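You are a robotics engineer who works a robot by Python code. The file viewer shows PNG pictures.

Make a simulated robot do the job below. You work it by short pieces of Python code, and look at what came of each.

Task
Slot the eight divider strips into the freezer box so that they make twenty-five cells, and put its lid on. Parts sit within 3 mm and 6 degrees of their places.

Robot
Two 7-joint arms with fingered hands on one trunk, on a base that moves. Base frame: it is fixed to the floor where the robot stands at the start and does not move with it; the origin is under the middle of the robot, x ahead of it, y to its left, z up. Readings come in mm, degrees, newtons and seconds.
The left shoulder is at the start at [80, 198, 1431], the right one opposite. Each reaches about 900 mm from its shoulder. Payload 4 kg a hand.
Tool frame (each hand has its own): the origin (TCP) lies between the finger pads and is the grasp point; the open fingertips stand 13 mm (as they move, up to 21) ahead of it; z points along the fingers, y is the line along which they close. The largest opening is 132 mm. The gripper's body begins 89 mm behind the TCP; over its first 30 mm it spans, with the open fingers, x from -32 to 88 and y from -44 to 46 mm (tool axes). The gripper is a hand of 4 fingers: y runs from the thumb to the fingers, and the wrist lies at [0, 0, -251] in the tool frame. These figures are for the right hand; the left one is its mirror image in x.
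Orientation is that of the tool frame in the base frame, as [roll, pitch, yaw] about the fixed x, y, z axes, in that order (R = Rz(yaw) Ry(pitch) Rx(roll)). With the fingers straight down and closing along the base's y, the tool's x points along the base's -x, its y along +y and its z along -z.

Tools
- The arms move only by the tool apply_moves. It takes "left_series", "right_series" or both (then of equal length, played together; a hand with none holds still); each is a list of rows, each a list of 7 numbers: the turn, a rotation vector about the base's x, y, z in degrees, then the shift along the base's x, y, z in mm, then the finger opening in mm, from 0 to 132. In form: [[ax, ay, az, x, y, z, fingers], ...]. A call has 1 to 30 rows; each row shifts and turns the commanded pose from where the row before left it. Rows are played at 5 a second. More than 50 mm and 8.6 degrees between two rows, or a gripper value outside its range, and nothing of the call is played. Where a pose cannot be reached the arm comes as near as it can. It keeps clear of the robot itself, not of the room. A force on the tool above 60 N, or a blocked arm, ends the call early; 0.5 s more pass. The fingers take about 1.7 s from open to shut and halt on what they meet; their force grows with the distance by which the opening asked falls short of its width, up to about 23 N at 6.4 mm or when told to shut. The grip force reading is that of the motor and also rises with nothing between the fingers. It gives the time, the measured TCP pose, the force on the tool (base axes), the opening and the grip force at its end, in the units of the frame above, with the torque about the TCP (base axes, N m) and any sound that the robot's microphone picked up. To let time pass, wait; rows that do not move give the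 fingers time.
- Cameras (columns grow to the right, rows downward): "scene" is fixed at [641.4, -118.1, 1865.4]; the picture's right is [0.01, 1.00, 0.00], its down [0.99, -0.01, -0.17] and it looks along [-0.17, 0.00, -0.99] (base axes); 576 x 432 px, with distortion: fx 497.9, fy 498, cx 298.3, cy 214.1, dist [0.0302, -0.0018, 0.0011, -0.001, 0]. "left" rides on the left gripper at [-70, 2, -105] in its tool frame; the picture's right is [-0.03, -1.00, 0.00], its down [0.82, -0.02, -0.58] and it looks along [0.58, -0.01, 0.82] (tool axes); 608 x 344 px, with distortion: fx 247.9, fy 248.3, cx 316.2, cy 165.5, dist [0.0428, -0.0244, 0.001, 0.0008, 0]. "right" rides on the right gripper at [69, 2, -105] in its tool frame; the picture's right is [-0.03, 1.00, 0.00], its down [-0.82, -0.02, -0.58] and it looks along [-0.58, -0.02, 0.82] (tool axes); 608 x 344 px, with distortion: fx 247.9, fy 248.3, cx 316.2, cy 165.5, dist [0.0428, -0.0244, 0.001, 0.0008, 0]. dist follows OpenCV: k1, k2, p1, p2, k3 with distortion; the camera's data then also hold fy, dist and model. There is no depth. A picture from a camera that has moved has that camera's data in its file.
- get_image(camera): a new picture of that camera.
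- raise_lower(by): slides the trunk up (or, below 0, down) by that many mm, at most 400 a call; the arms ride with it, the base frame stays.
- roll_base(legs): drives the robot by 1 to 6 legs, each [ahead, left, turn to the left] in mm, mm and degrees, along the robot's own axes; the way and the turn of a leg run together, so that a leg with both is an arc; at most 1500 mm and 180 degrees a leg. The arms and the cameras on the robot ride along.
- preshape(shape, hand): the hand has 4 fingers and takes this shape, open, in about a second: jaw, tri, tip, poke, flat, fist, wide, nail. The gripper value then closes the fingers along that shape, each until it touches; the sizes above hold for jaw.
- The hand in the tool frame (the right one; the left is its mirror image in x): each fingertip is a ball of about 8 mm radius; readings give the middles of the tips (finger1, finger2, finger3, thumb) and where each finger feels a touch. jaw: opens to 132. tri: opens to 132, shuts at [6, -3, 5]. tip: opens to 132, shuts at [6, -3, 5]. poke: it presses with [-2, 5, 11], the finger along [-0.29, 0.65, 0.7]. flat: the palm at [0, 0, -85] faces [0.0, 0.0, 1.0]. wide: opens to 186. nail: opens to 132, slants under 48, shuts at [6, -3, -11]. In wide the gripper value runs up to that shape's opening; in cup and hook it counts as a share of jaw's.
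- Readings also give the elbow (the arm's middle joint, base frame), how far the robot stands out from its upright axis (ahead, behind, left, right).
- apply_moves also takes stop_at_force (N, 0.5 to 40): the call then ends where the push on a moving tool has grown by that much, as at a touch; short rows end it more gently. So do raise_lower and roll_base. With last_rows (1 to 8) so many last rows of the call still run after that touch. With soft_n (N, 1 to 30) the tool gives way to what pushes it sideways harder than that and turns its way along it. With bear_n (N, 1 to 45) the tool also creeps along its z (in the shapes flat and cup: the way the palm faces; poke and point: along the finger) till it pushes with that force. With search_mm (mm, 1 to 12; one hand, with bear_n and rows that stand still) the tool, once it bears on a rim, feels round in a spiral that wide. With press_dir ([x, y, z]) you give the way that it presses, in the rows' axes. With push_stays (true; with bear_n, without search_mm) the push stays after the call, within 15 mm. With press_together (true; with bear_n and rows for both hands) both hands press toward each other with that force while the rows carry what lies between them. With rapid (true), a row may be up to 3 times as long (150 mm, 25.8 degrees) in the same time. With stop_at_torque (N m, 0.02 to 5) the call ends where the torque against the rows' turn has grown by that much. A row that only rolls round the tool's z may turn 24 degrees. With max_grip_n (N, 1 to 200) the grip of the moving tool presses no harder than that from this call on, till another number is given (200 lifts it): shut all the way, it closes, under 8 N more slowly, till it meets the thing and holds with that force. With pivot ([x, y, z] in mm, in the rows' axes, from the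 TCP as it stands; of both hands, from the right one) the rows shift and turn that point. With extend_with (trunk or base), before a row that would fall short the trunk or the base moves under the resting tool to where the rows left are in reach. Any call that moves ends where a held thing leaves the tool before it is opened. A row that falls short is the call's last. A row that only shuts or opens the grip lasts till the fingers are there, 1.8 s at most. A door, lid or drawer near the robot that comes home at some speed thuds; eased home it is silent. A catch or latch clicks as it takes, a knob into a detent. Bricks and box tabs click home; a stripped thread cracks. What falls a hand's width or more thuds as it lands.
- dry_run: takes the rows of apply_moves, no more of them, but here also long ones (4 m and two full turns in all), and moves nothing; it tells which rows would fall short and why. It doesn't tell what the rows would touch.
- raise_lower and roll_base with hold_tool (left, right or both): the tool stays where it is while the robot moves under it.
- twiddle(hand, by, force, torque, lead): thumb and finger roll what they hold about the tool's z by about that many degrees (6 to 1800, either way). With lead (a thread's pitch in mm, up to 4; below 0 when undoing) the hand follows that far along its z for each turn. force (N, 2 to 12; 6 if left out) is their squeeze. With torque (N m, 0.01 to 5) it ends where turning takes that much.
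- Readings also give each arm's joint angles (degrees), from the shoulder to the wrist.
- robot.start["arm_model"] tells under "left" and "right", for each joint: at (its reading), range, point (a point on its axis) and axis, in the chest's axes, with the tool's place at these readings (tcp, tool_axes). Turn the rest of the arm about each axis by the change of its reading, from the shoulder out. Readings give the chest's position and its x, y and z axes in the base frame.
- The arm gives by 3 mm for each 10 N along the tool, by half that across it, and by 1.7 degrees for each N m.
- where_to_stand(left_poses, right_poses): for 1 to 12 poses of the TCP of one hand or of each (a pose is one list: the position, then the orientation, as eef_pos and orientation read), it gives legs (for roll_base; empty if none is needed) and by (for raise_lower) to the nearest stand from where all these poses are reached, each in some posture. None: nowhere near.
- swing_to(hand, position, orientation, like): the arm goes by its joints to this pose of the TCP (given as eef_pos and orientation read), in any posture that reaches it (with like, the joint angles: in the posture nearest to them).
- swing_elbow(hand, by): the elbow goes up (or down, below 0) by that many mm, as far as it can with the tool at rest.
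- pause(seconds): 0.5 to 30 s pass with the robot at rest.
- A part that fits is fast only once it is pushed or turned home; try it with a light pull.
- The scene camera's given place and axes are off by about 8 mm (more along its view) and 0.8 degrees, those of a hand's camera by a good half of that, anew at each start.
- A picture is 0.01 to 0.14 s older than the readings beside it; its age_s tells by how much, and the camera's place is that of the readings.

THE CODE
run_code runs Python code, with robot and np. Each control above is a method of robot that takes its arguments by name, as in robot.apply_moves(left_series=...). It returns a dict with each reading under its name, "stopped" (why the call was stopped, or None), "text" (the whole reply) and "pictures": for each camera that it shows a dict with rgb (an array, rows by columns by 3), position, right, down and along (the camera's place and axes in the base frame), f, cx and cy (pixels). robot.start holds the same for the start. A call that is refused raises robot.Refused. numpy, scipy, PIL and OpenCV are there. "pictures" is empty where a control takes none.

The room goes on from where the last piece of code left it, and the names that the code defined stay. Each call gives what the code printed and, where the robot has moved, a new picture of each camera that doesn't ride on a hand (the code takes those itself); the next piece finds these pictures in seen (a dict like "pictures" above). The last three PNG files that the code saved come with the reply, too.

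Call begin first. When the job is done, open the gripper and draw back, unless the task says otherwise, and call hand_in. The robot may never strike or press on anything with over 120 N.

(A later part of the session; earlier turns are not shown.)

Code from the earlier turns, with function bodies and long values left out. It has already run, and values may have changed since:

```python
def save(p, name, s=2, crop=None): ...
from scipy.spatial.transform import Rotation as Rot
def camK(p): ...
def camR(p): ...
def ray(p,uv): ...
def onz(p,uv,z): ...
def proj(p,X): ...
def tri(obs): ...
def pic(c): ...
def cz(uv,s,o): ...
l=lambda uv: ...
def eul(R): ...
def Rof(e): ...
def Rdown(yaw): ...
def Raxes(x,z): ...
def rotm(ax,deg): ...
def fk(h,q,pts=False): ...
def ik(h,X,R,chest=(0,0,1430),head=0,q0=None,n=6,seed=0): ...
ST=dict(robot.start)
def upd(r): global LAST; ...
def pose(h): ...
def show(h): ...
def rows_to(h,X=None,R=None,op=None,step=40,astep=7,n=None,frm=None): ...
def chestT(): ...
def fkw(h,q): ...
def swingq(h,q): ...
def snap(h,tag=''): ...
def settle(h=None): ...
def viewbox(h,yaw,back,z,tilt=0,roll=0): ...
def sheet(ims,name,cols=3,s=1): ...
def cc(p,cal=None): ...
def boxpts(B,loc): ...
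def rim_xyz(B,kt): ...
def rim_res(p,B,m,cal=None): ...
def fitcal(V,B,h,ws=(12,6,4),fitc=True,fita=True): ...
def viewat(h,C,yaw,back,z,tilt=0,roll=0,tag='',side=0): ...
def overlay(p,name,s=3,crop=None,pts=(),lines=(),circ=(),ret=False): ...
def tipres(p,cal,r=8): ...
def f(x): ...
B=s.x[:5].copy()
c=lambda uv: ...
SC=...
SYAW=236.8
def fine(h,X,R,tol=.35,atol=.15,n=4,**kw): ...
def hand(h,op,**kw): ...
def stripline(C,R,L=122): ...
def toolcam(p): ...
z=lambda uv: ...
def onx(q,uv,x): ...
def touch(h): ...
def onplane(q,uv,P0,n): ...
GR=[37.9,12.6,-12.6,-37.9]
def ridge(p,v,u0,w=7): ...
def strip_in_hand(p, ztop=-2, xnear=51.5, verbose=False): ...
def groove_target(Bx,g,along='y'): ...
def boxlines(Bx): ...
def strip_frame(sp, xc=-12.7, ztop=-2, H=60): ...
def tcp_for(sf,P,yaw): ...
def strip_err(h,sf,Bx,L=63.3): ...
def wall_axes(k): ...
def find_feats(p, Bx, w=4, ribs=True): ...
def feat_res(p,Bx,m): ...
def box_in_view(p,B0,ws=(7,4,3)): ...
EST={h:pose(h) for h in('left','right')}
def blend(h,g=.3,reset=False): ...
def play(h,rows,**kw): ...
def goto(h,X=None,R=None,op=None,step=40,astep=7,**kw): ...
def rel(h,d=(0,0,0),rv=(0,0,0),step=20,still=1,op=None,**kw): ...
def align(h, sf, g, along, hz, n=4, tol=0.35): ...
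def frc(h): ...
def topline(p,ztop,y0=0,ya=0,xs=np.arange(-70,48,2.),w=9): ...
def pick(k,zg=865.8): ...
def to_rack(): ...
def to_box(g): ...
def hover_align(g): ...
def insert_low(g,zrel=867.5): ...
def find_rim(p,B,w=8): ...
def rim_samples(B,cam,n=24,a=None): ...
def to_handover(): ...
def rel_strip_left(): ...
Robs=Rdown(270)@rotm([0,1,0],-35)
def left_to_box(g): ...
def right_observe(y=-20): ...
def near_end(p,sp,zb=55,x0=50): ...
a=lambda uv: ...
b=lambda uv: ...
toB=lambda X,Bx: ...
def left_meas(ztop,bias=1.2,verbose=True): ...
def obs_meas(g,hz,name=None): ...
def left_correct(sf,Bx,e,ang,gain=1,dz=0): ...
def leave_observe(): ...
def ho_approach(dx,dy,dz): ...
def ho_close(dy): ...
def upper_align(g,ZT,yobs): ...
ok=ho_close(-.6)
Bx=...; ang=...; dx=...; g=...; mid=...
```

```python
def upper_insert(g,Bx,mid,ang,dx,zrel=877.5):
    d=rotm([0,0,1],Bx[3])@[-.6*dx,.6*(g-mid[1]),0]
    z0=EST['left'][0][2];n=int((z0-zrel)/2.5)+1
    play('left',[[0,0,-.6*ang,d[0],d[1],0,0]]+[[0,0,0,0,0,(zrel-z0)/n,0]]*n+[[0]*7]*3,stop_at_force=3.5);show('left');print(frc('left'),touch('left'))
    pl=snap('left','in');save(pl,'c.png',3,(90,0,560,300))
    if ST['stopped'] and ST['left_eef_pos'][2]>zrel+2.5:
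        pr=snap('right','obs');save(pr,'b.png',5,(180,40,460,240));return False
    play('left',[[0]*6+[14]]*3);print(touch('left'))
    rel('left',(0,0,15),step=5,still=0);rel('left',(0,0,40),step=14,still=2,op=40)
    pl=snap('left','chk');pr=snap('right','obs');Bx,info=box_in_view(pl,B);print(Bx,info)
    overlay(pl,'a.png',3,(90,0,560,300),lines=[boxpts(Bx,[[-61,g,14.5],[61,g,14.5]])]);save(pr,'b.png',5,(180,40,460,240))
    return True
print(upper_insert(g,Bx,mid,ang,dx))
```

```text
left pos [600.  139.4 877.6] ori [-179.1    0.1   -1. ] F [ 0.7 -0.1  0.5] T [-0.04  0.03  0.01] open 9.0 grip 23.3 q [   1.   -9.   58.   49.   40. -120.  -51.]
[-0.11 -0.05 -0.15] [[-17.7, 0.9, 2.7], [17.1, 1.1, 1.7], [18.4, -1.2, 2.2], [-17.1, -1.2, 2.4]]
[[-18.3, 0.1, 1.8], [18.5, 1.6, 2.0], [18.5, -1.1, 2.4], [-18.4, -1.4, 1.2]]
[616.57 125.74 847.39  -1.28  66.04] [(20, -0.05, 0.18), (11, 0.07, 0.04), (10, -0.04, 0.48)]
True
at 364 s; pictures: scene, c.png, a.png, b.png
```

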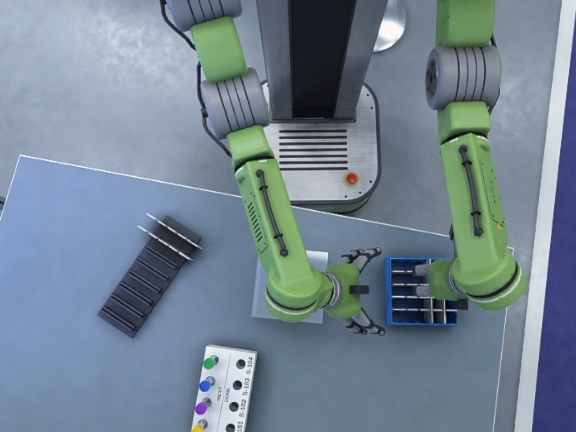

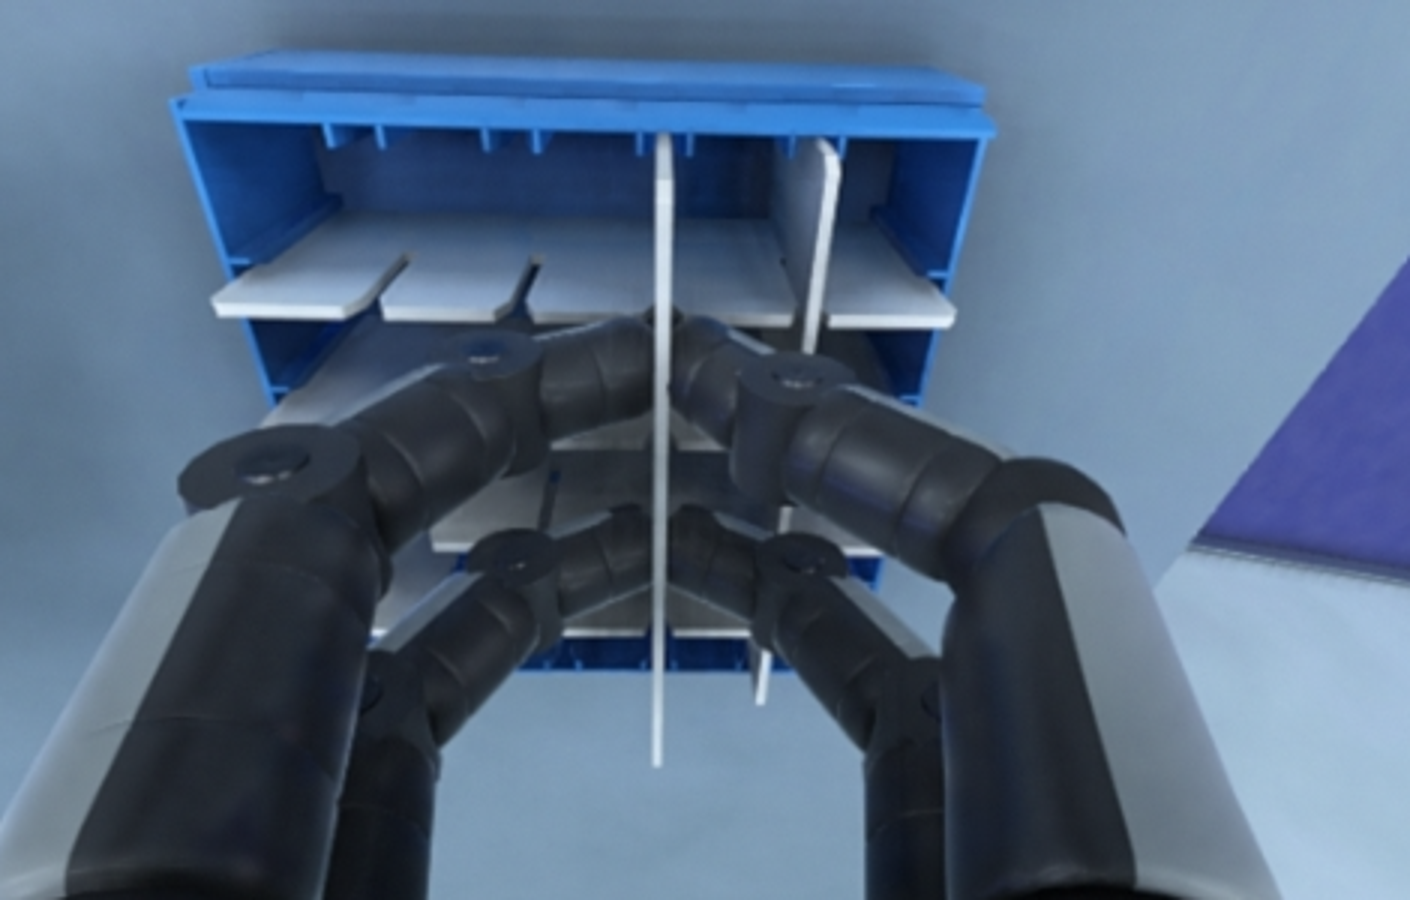

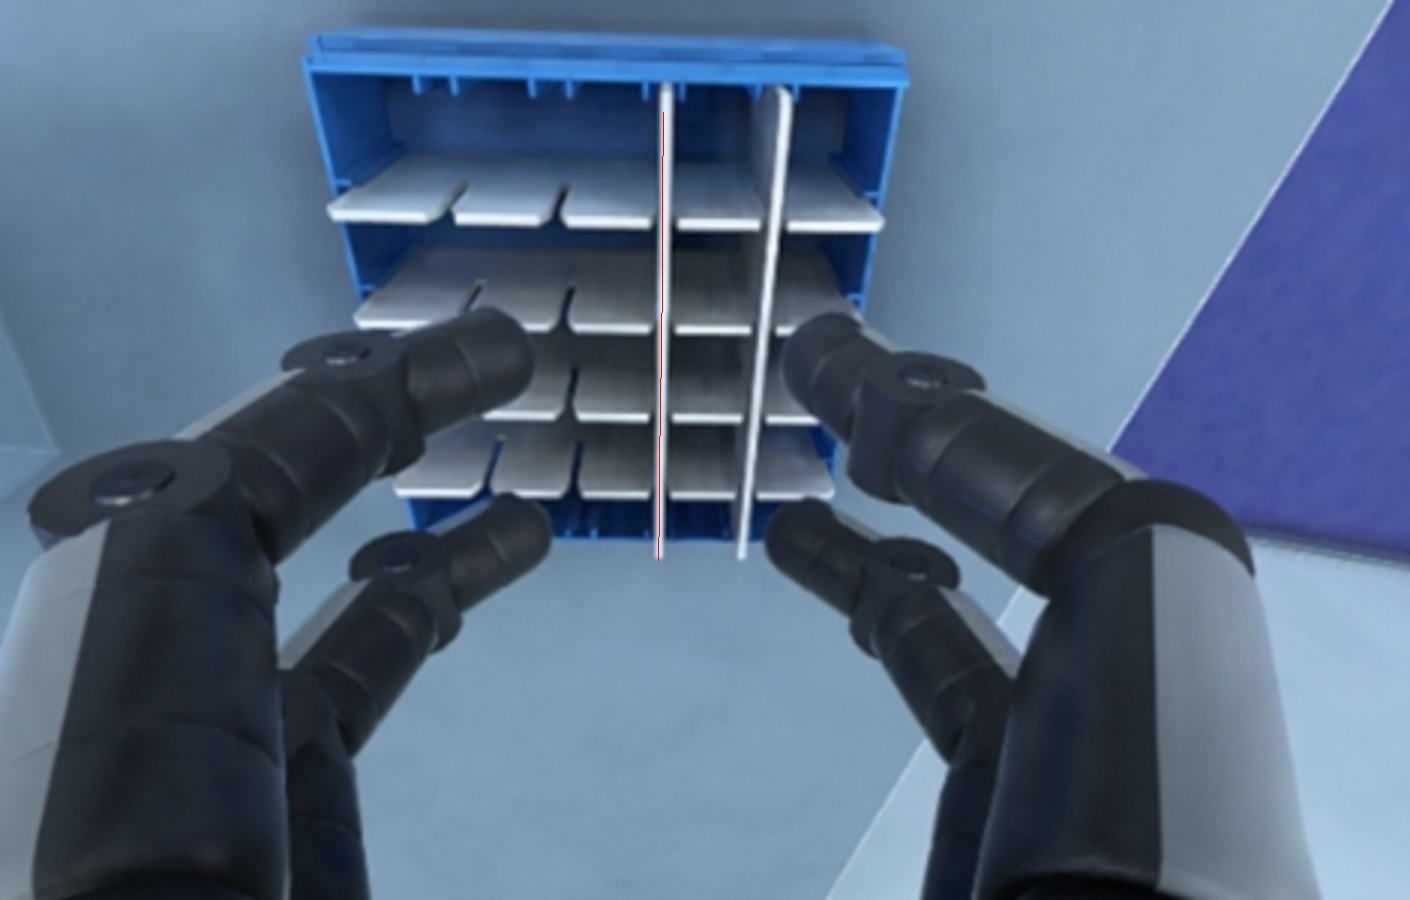

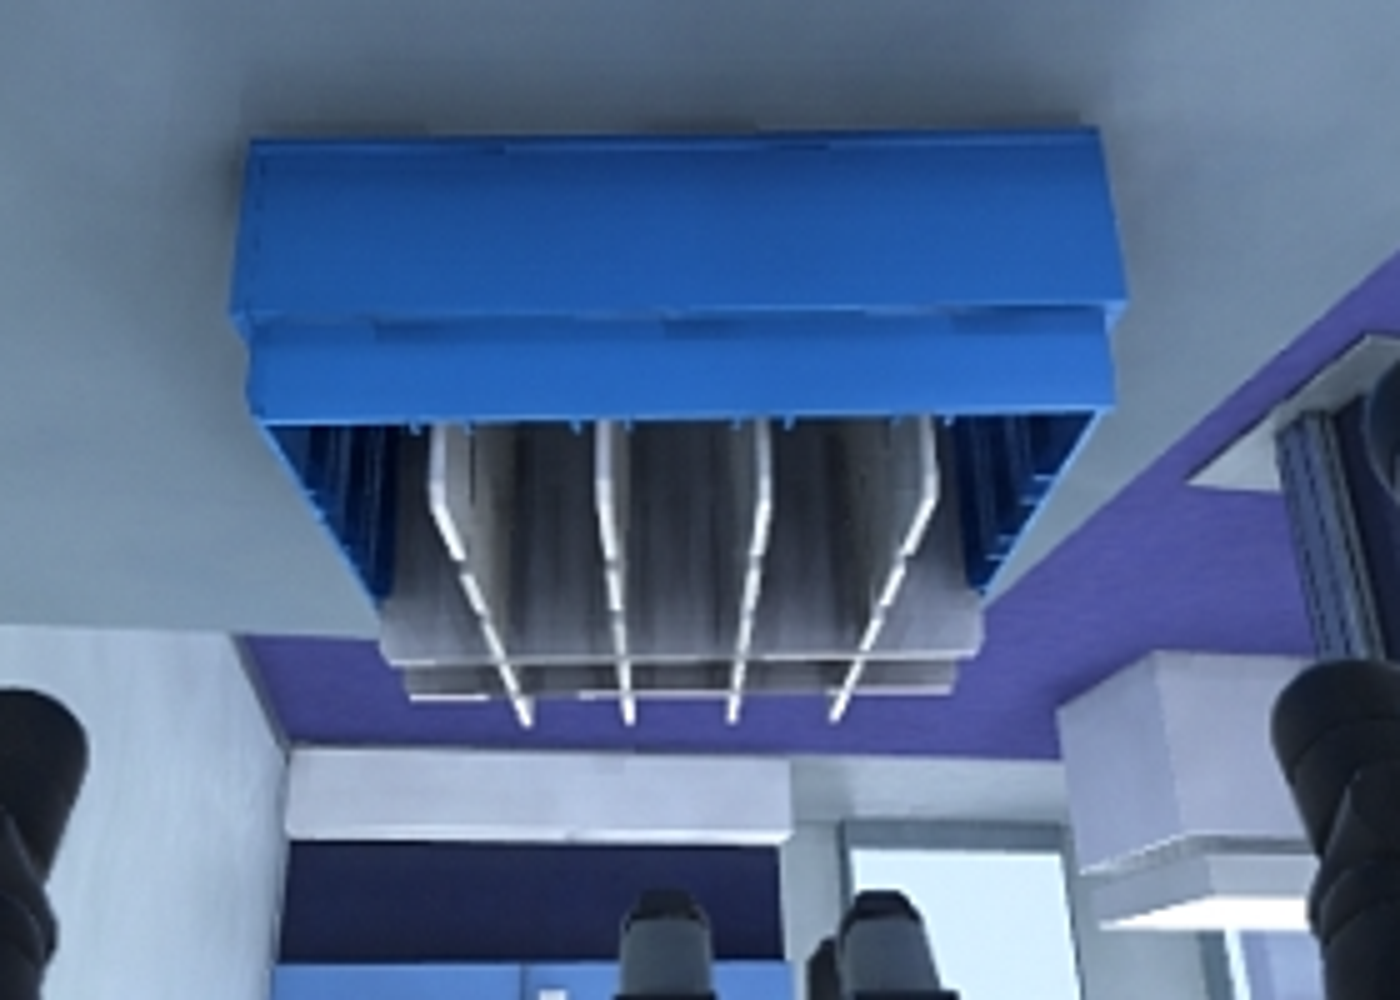

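```python
for k in(1,2): SC[k]=tuple(np.array(SC[k])+Rdown(SYAW)[:2,1]*1.5)
leave_observe()
ok=pick(2,865.5);print(ok)
if ok:
    print(to_handover())
    pl=snap('left','ho');save(pl,'a.png',4,(160,0,470,290));save(pic('scene'),'b.png',8,(290,205,400,320))
    print([round(ridge(pl,v,309,12)[0],1) for v in (50,60,70,80)],rel_strip_left())
```

```text
hover y0 -0.50 yaw 0.87 n 52
right pos [ 506.3 -410.7  865.3] ori [ 180.    -0.3 -122.3] F [ 0.5  0.  -0.8] T [-0.02 -0.02  0.06] open 7.1 grip 0.1 q [  23.  -20.   53.   69.   44. -126. -126.]
None
22.3 [[18.1, 2.6, 5.5], [-17.3, 0.7, 4.1], [-19.3, -1.0, 3.7], [18.6, -0.2, 4.9]]
right pos [ 506.7 -412.1  980.4] ori [ 180.    -0.3 -122.3] F [ 0.  -0.3  0. ] T [ 0.02 -0.03 -0.01] open 0.0 grip 23.2 q [  23.  -27.   76.   65.   62. -151. -108.]
True
right pos [ 559.1 -100.5 1059.7] ori [ 90.2   0.3 179.9] F [-0.2  0.1 -0.1] T [-0.03 -0.02  0.  ] open 0.0 grip 22.7 q [  12.  -19.   73.   26.  133. -128.  -55.]
left pos [ 560.4   -3.7 1059.4] ori [90.1 -0.1  0.2] F [-0.4 -0.1  0.7] T [ 0.   -0.01 -0.02] open 19.0 grip 0.0 q [  17.  -16.   77.   16.  137. -135.  -53.]
[89.7, -70.8, 1374.5]
True
[np.float64(306.4), np.float64(306.5), np.float64(306.7), np.float64(307.0)] [array([-48.45,   1.73,  35.15]), array([74.15,  0.26, 35.26])]
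at 390 s; pictures: scene, a.png, b.png
```

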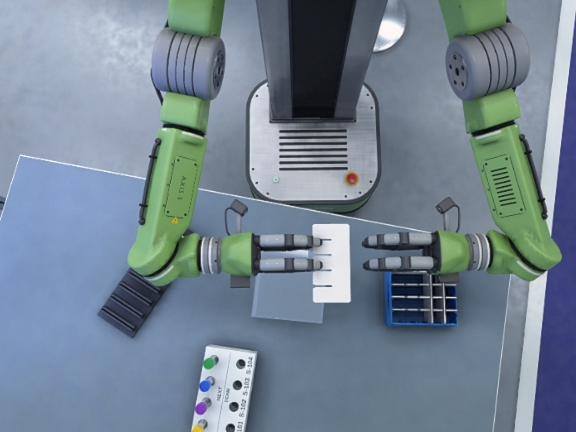

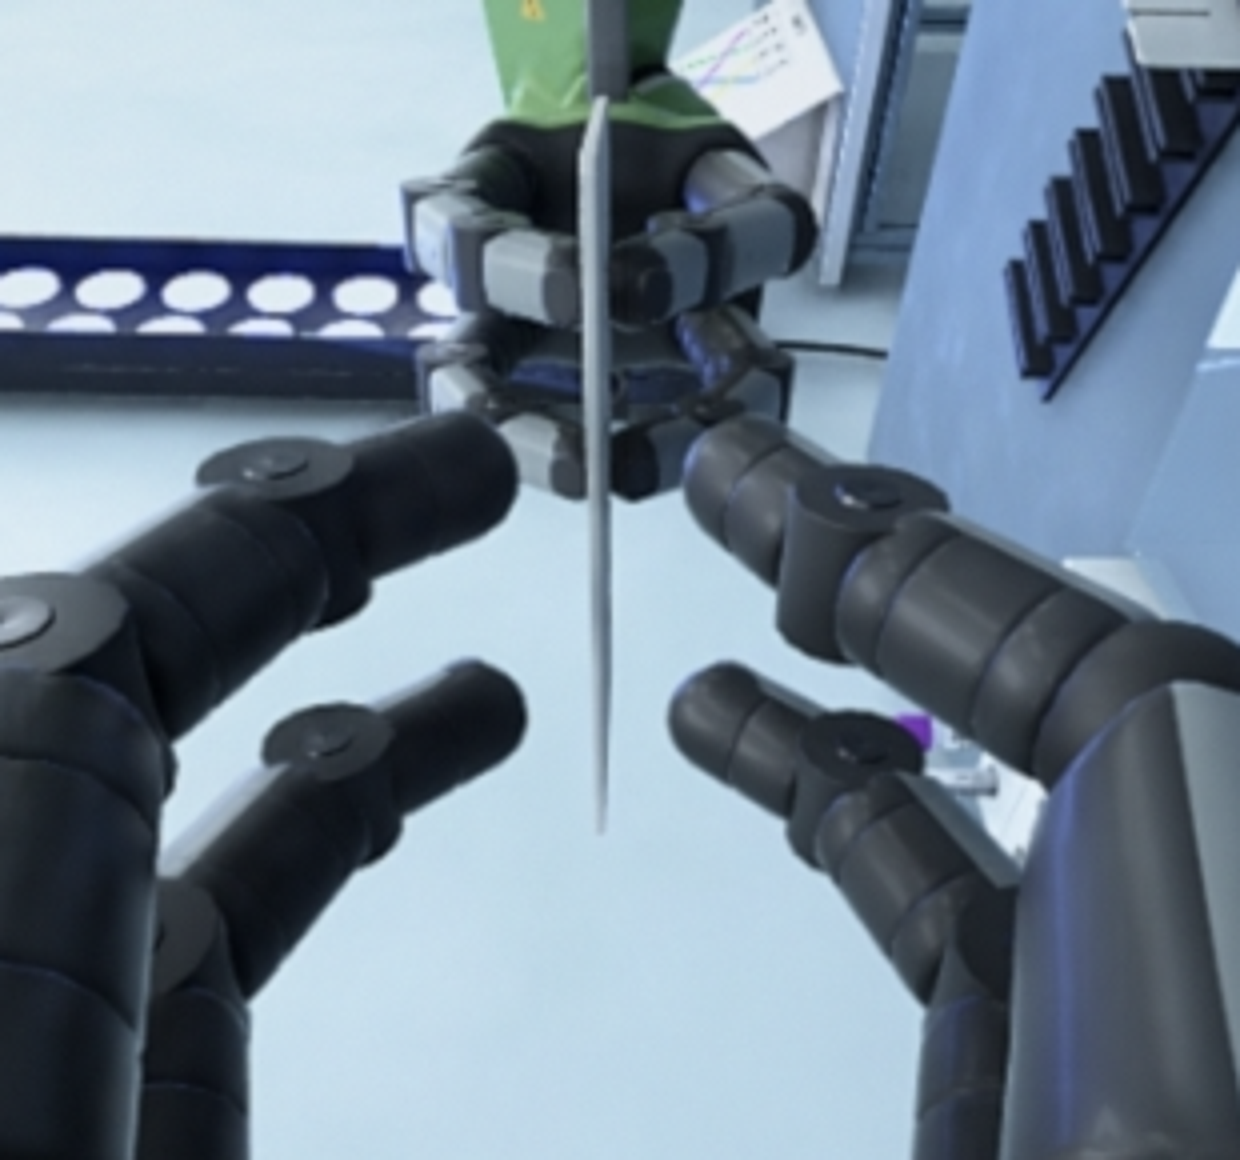

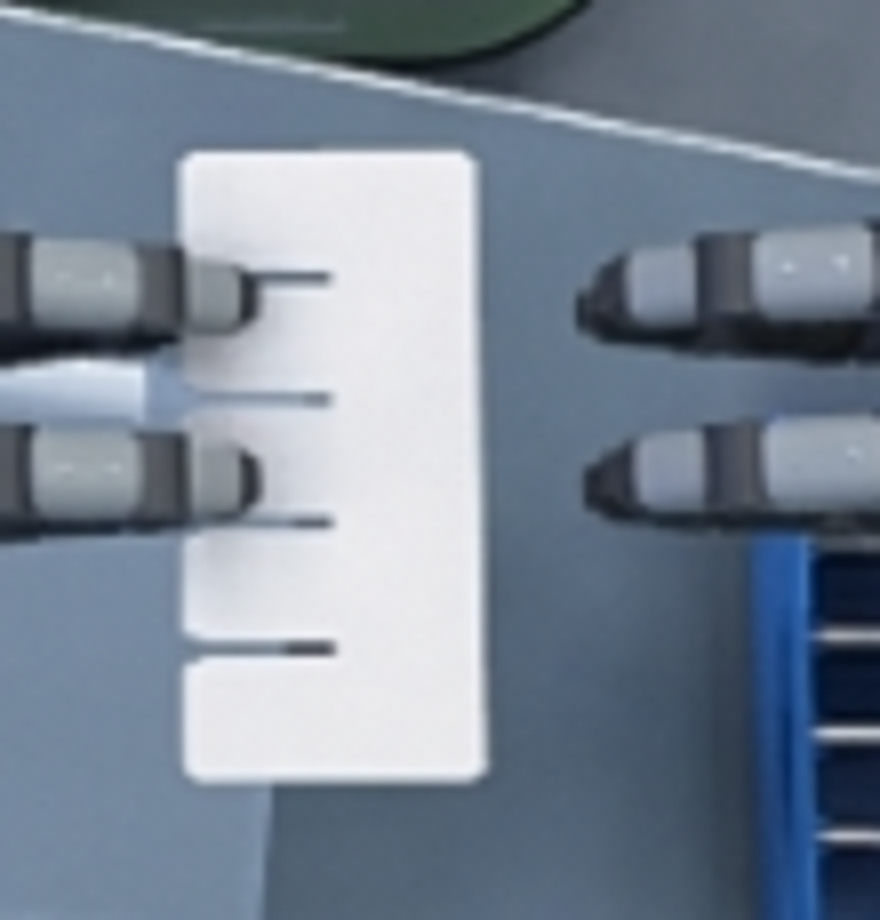

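```python
u_=ho_approach(-.5,1.5,41)
```

```text
left pos [ 558.1  -43.8 1061. ] ori [90.   0.4  0.2] F [ 0.5 -0.5 -0.6] T [-0.02  0.05  0.  ] open 19.0 grip 0.1 q [  12.  -20.   78.   20.  132. -126.  -57.]
None
strip column [306.8 306.9 306.9 306.9]
at 392 s; pictures: scene, a.png, b.png
```

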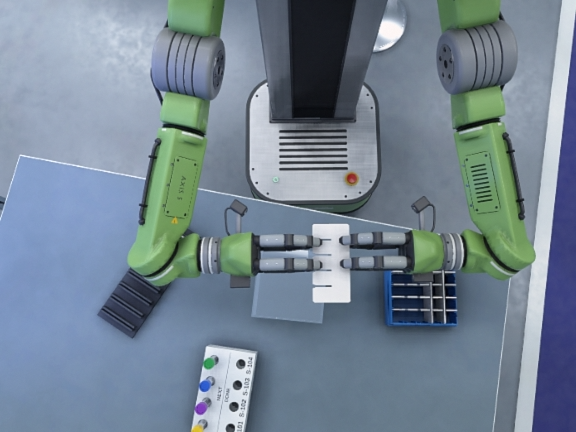

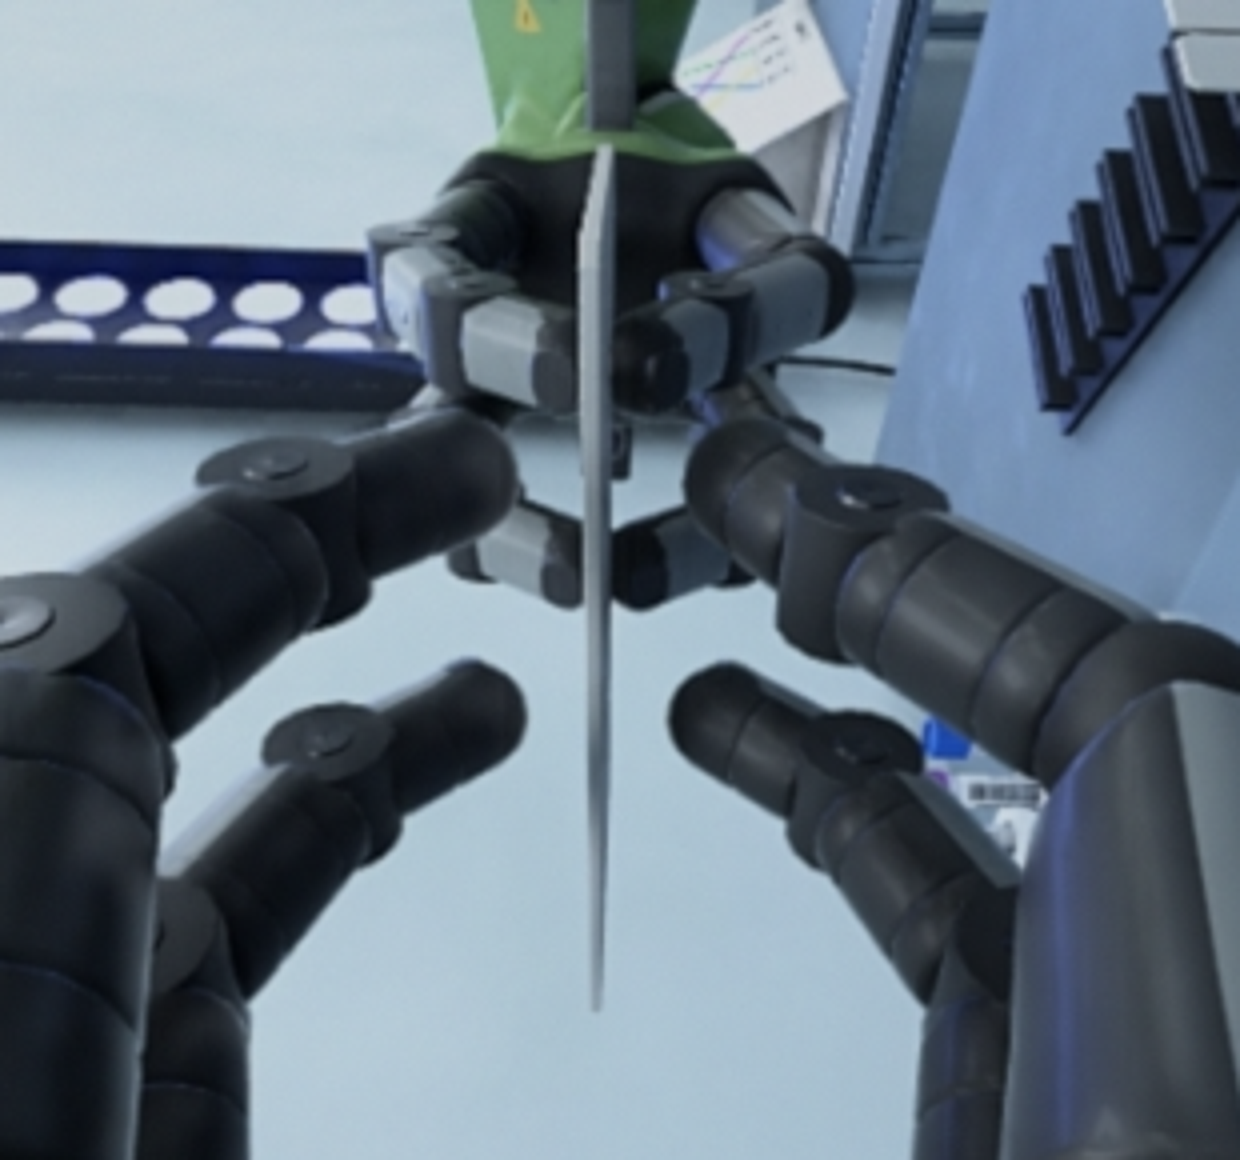

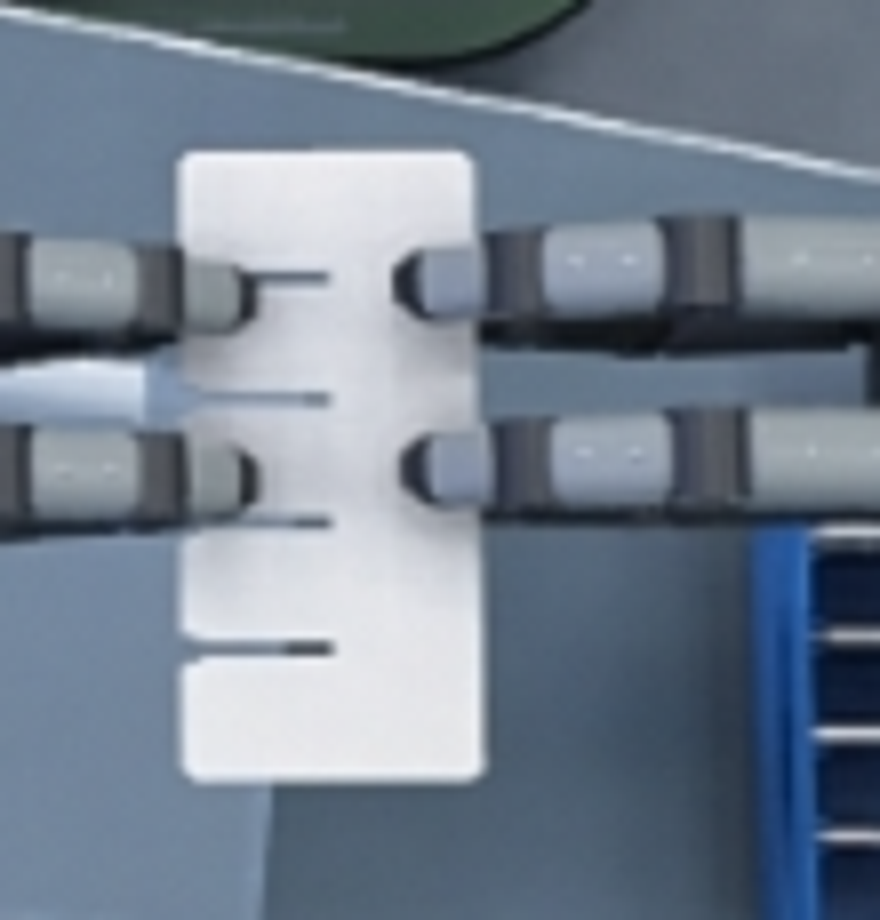

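```python
rel('left',EST['left'][1]@[0,0.4,1.5],still=0)
ok=ho_close(.4);print(ok)
if ok:
    g=GR[2];ZT=-4;sf,Bx,mid,ang,dx=upper_align(g,ZT,-5)
```

```text
left pos [ 558.1  -48.1 1061.7] ori [90.   0.5  0.2] F [-0.2 -2.8  0.7] T [ 0.    0.04 -0.03] open 6.8 grip 22.7 q [  11.  -20.   78.   20.  132. -126.  -57.]
[[-17.8, -0.1, 2.9], [18.3, 1.4, 1.5], [18.5, -1.0, 2.9], [-18.0, -0.9, 3.1]]
True
left pos [600.  113.6 934.3] ori [-180.     0.2   -1.6] F [-0.2 -0.9 -0.3] T [-0.01  0.    0.01] open 7.1 grip 23.3 q [  -2.  -12.   68.   47.   48. -131.  -42.]
right pos [617.1  -3.3 904.7] ori [-180.    35.1  -90.1] F [0.7 0.1 0. ] T [0.01 0.01 0.01] open 131.3 grip 0.0 q [ -15.    4.   40.   52.   67. -105. -131.]
strip y0 -1.34 yaw 0.49 roll 0.84 n 56 16
  xn -47.60 mid [ -1.32 -13.39  33.03] yaw -0.83 [616.92 126.01 845.62  -1.26] [14, 10, 9]
strip y0 0.68 yaw 0.73 roll 0.92 n 57 16
  xn -49.77 mid [  0.64 -13.54  18.97] yaw 0.09 [615.99 125.08 847.55  -1.31] [18, 11, 8]
  obs slots [-0.65 -1.04 -1.72 -2.54] lower [-1.73 -1.86 -1.58 -2.  ] diff 0.41 [616.5  131.96 847.23  -1.45]
at 411 s; pictures: scene, c.png, b.png, a.png
```

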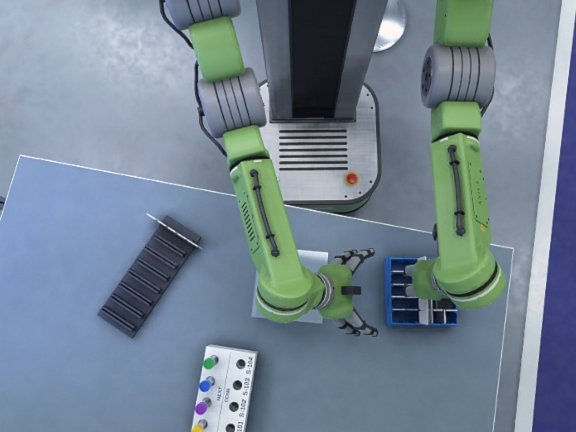

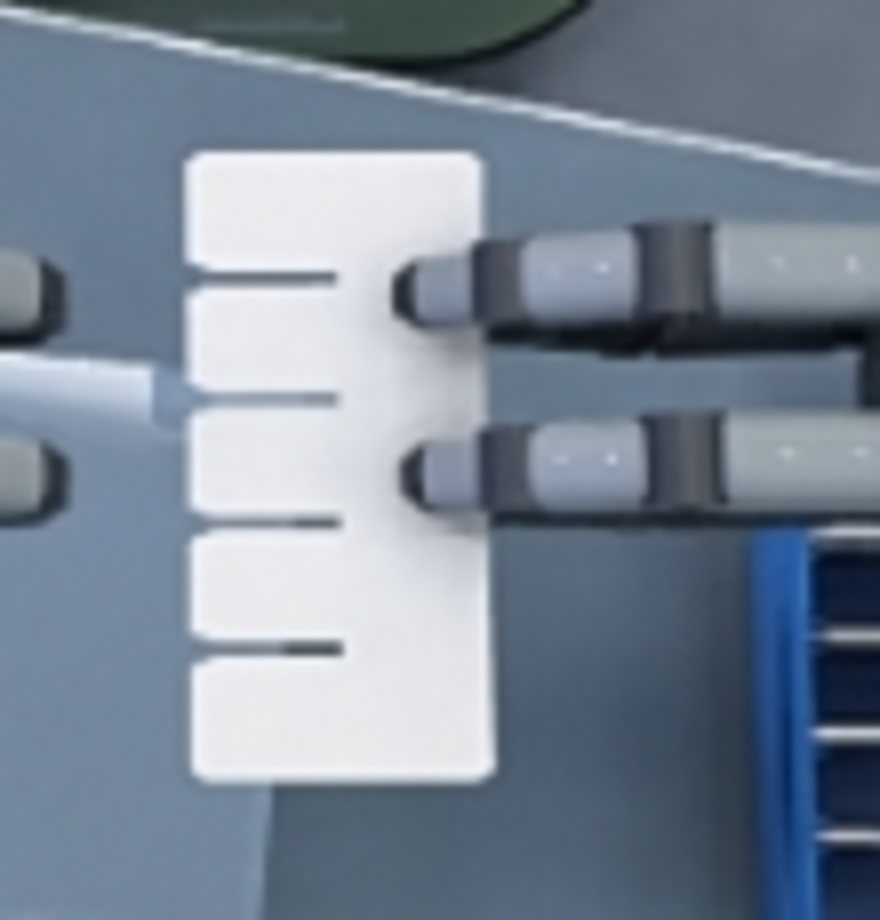

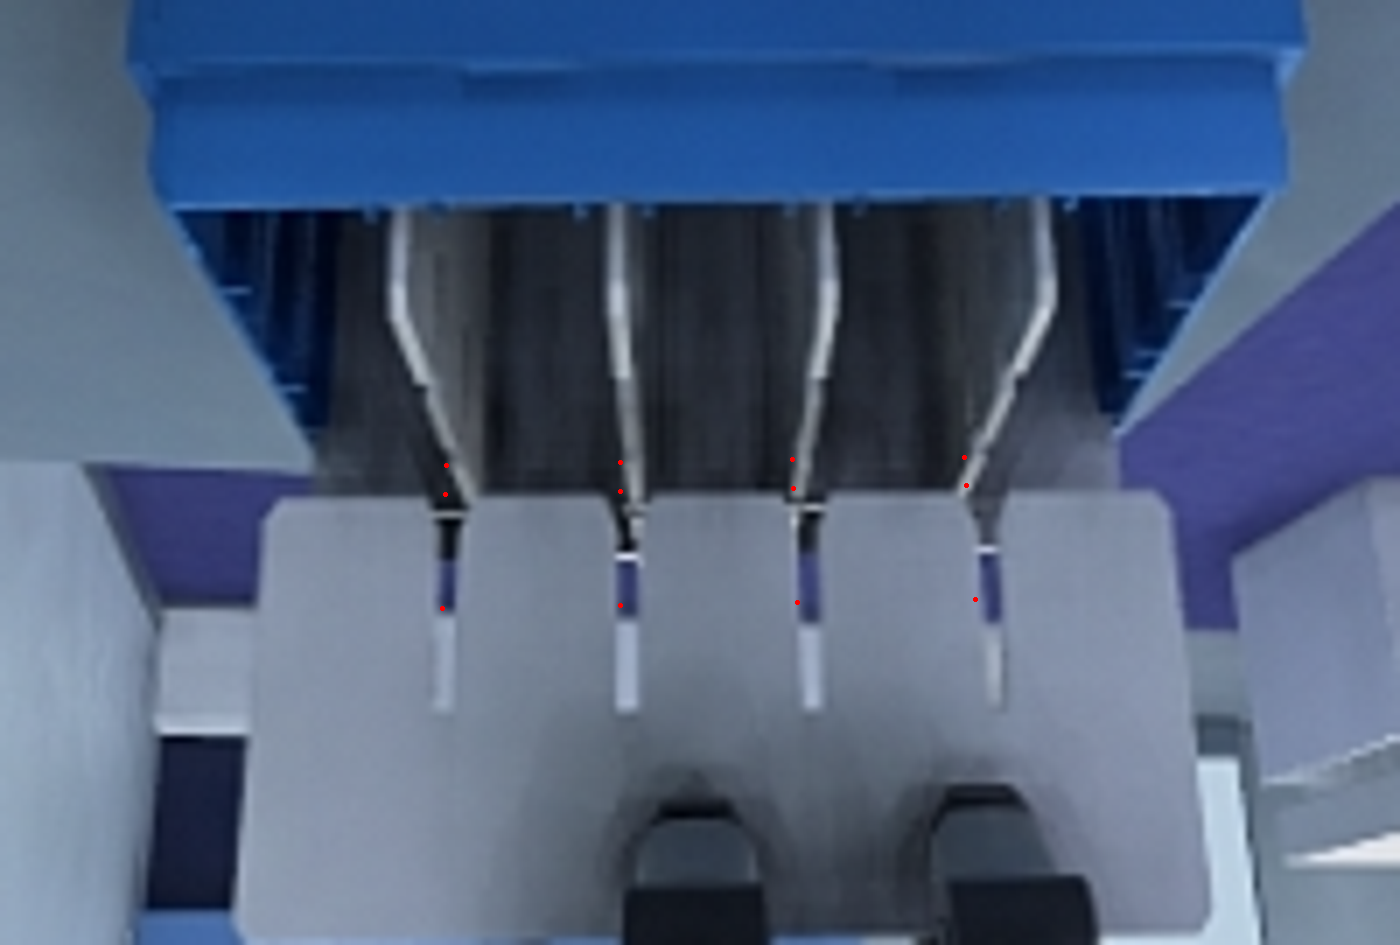

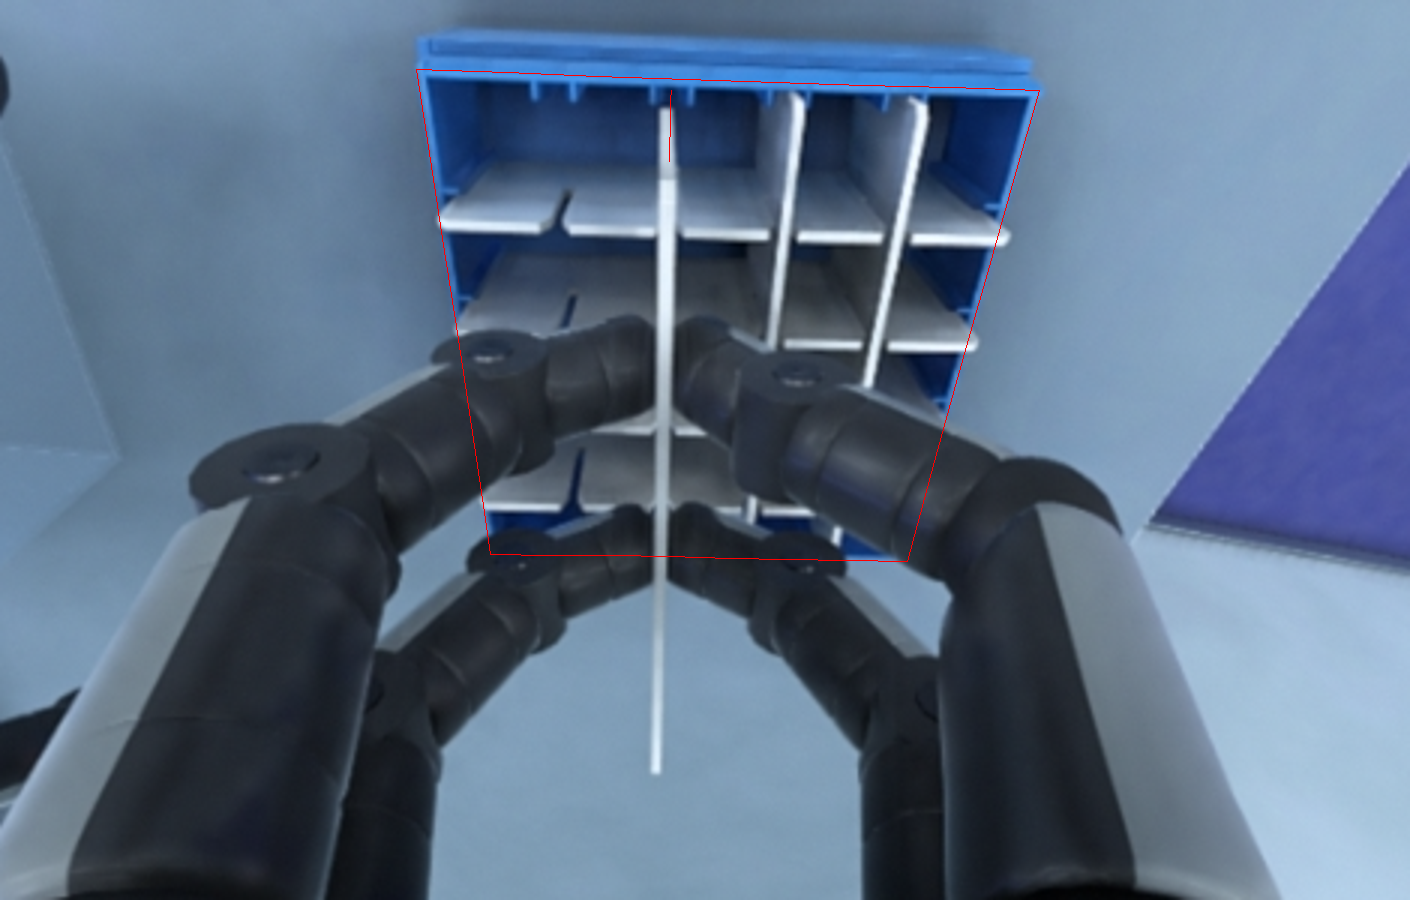

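```python
def upper_insert(g,Bx,mid,ang,dx,zrel=877.5):
    d=rotm([0,0,1],Bx[3])@[-.6*dx,.6*(g-mid[1]),0]
    z0=EST['left'][0][2];n=int((z0-zrel)/2.5)+1
    play('left',[[0,0,-.6*ang,d[0],d[1],0,0]]+[[0,0,0,0,0,(zrel-z0)/n,0]]*n+[[0]*7]*3,stop_at_force=3.5);show('left');print(frc('left'),touch('left'))
    pl=snap('left','in');save(pl,'c.png',3,(90,0,560,300))
    if ST['stopped'] and ST['left_eef_pos'][2]>zrel+2.5:
        pr=snap('right','obs');save(pr,'b.png',5,(180,40,460,240));return False
    play('left',[[0]*6+[26]]*4);print(touch('left'),ST['left_opening'],ST['left_finger_force'])
    if touch('left'):return False
    rel('left',(0,0,15),step=5,still=0);rel('left',(0,0,40),step=14,still=2,op=40)
    pl=snap('left','chk');pr=snap('right','obs');Bx,info=box_in_view(pl,B);print(Bx,info)
    overlay(pl,'a.png',3,(90,0,560,300),lines=[boxpts(Bx,[[-61,g,14.5],[61,g,14.5]])]);save(pr,'b.png',5,(180,40,460,240))
    return True
print(upper_insert(g,Bx,mid,ang,dx))
```

```text
left pos [601.2 113.7 877.3] ori [-179.4   -0.1   -0.5] F [ 0.2  0.7 -0.6] T [0.01 0.01 0.02] open 7.3 grip 23.4 q [  -2.   -9.   59.   48.   40. -120.  -48.]
[-0.1   0.13  0.19] [[-18.2, -0.6, 2.9], [17.7, 0.5, 1.6], [18.0, -1.2, 1.8], [-18.1, -2.0, 3.5]]
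None 26.1 0.1
[617.28 126.25 846.25  -1.06  66.04] [(20, -0.03, 0.14), (10, 0.05, 0.04), (8, 0.14, 0.32)]
True
at 419 s; pictures: scene, c.png, a.png, b.png
```

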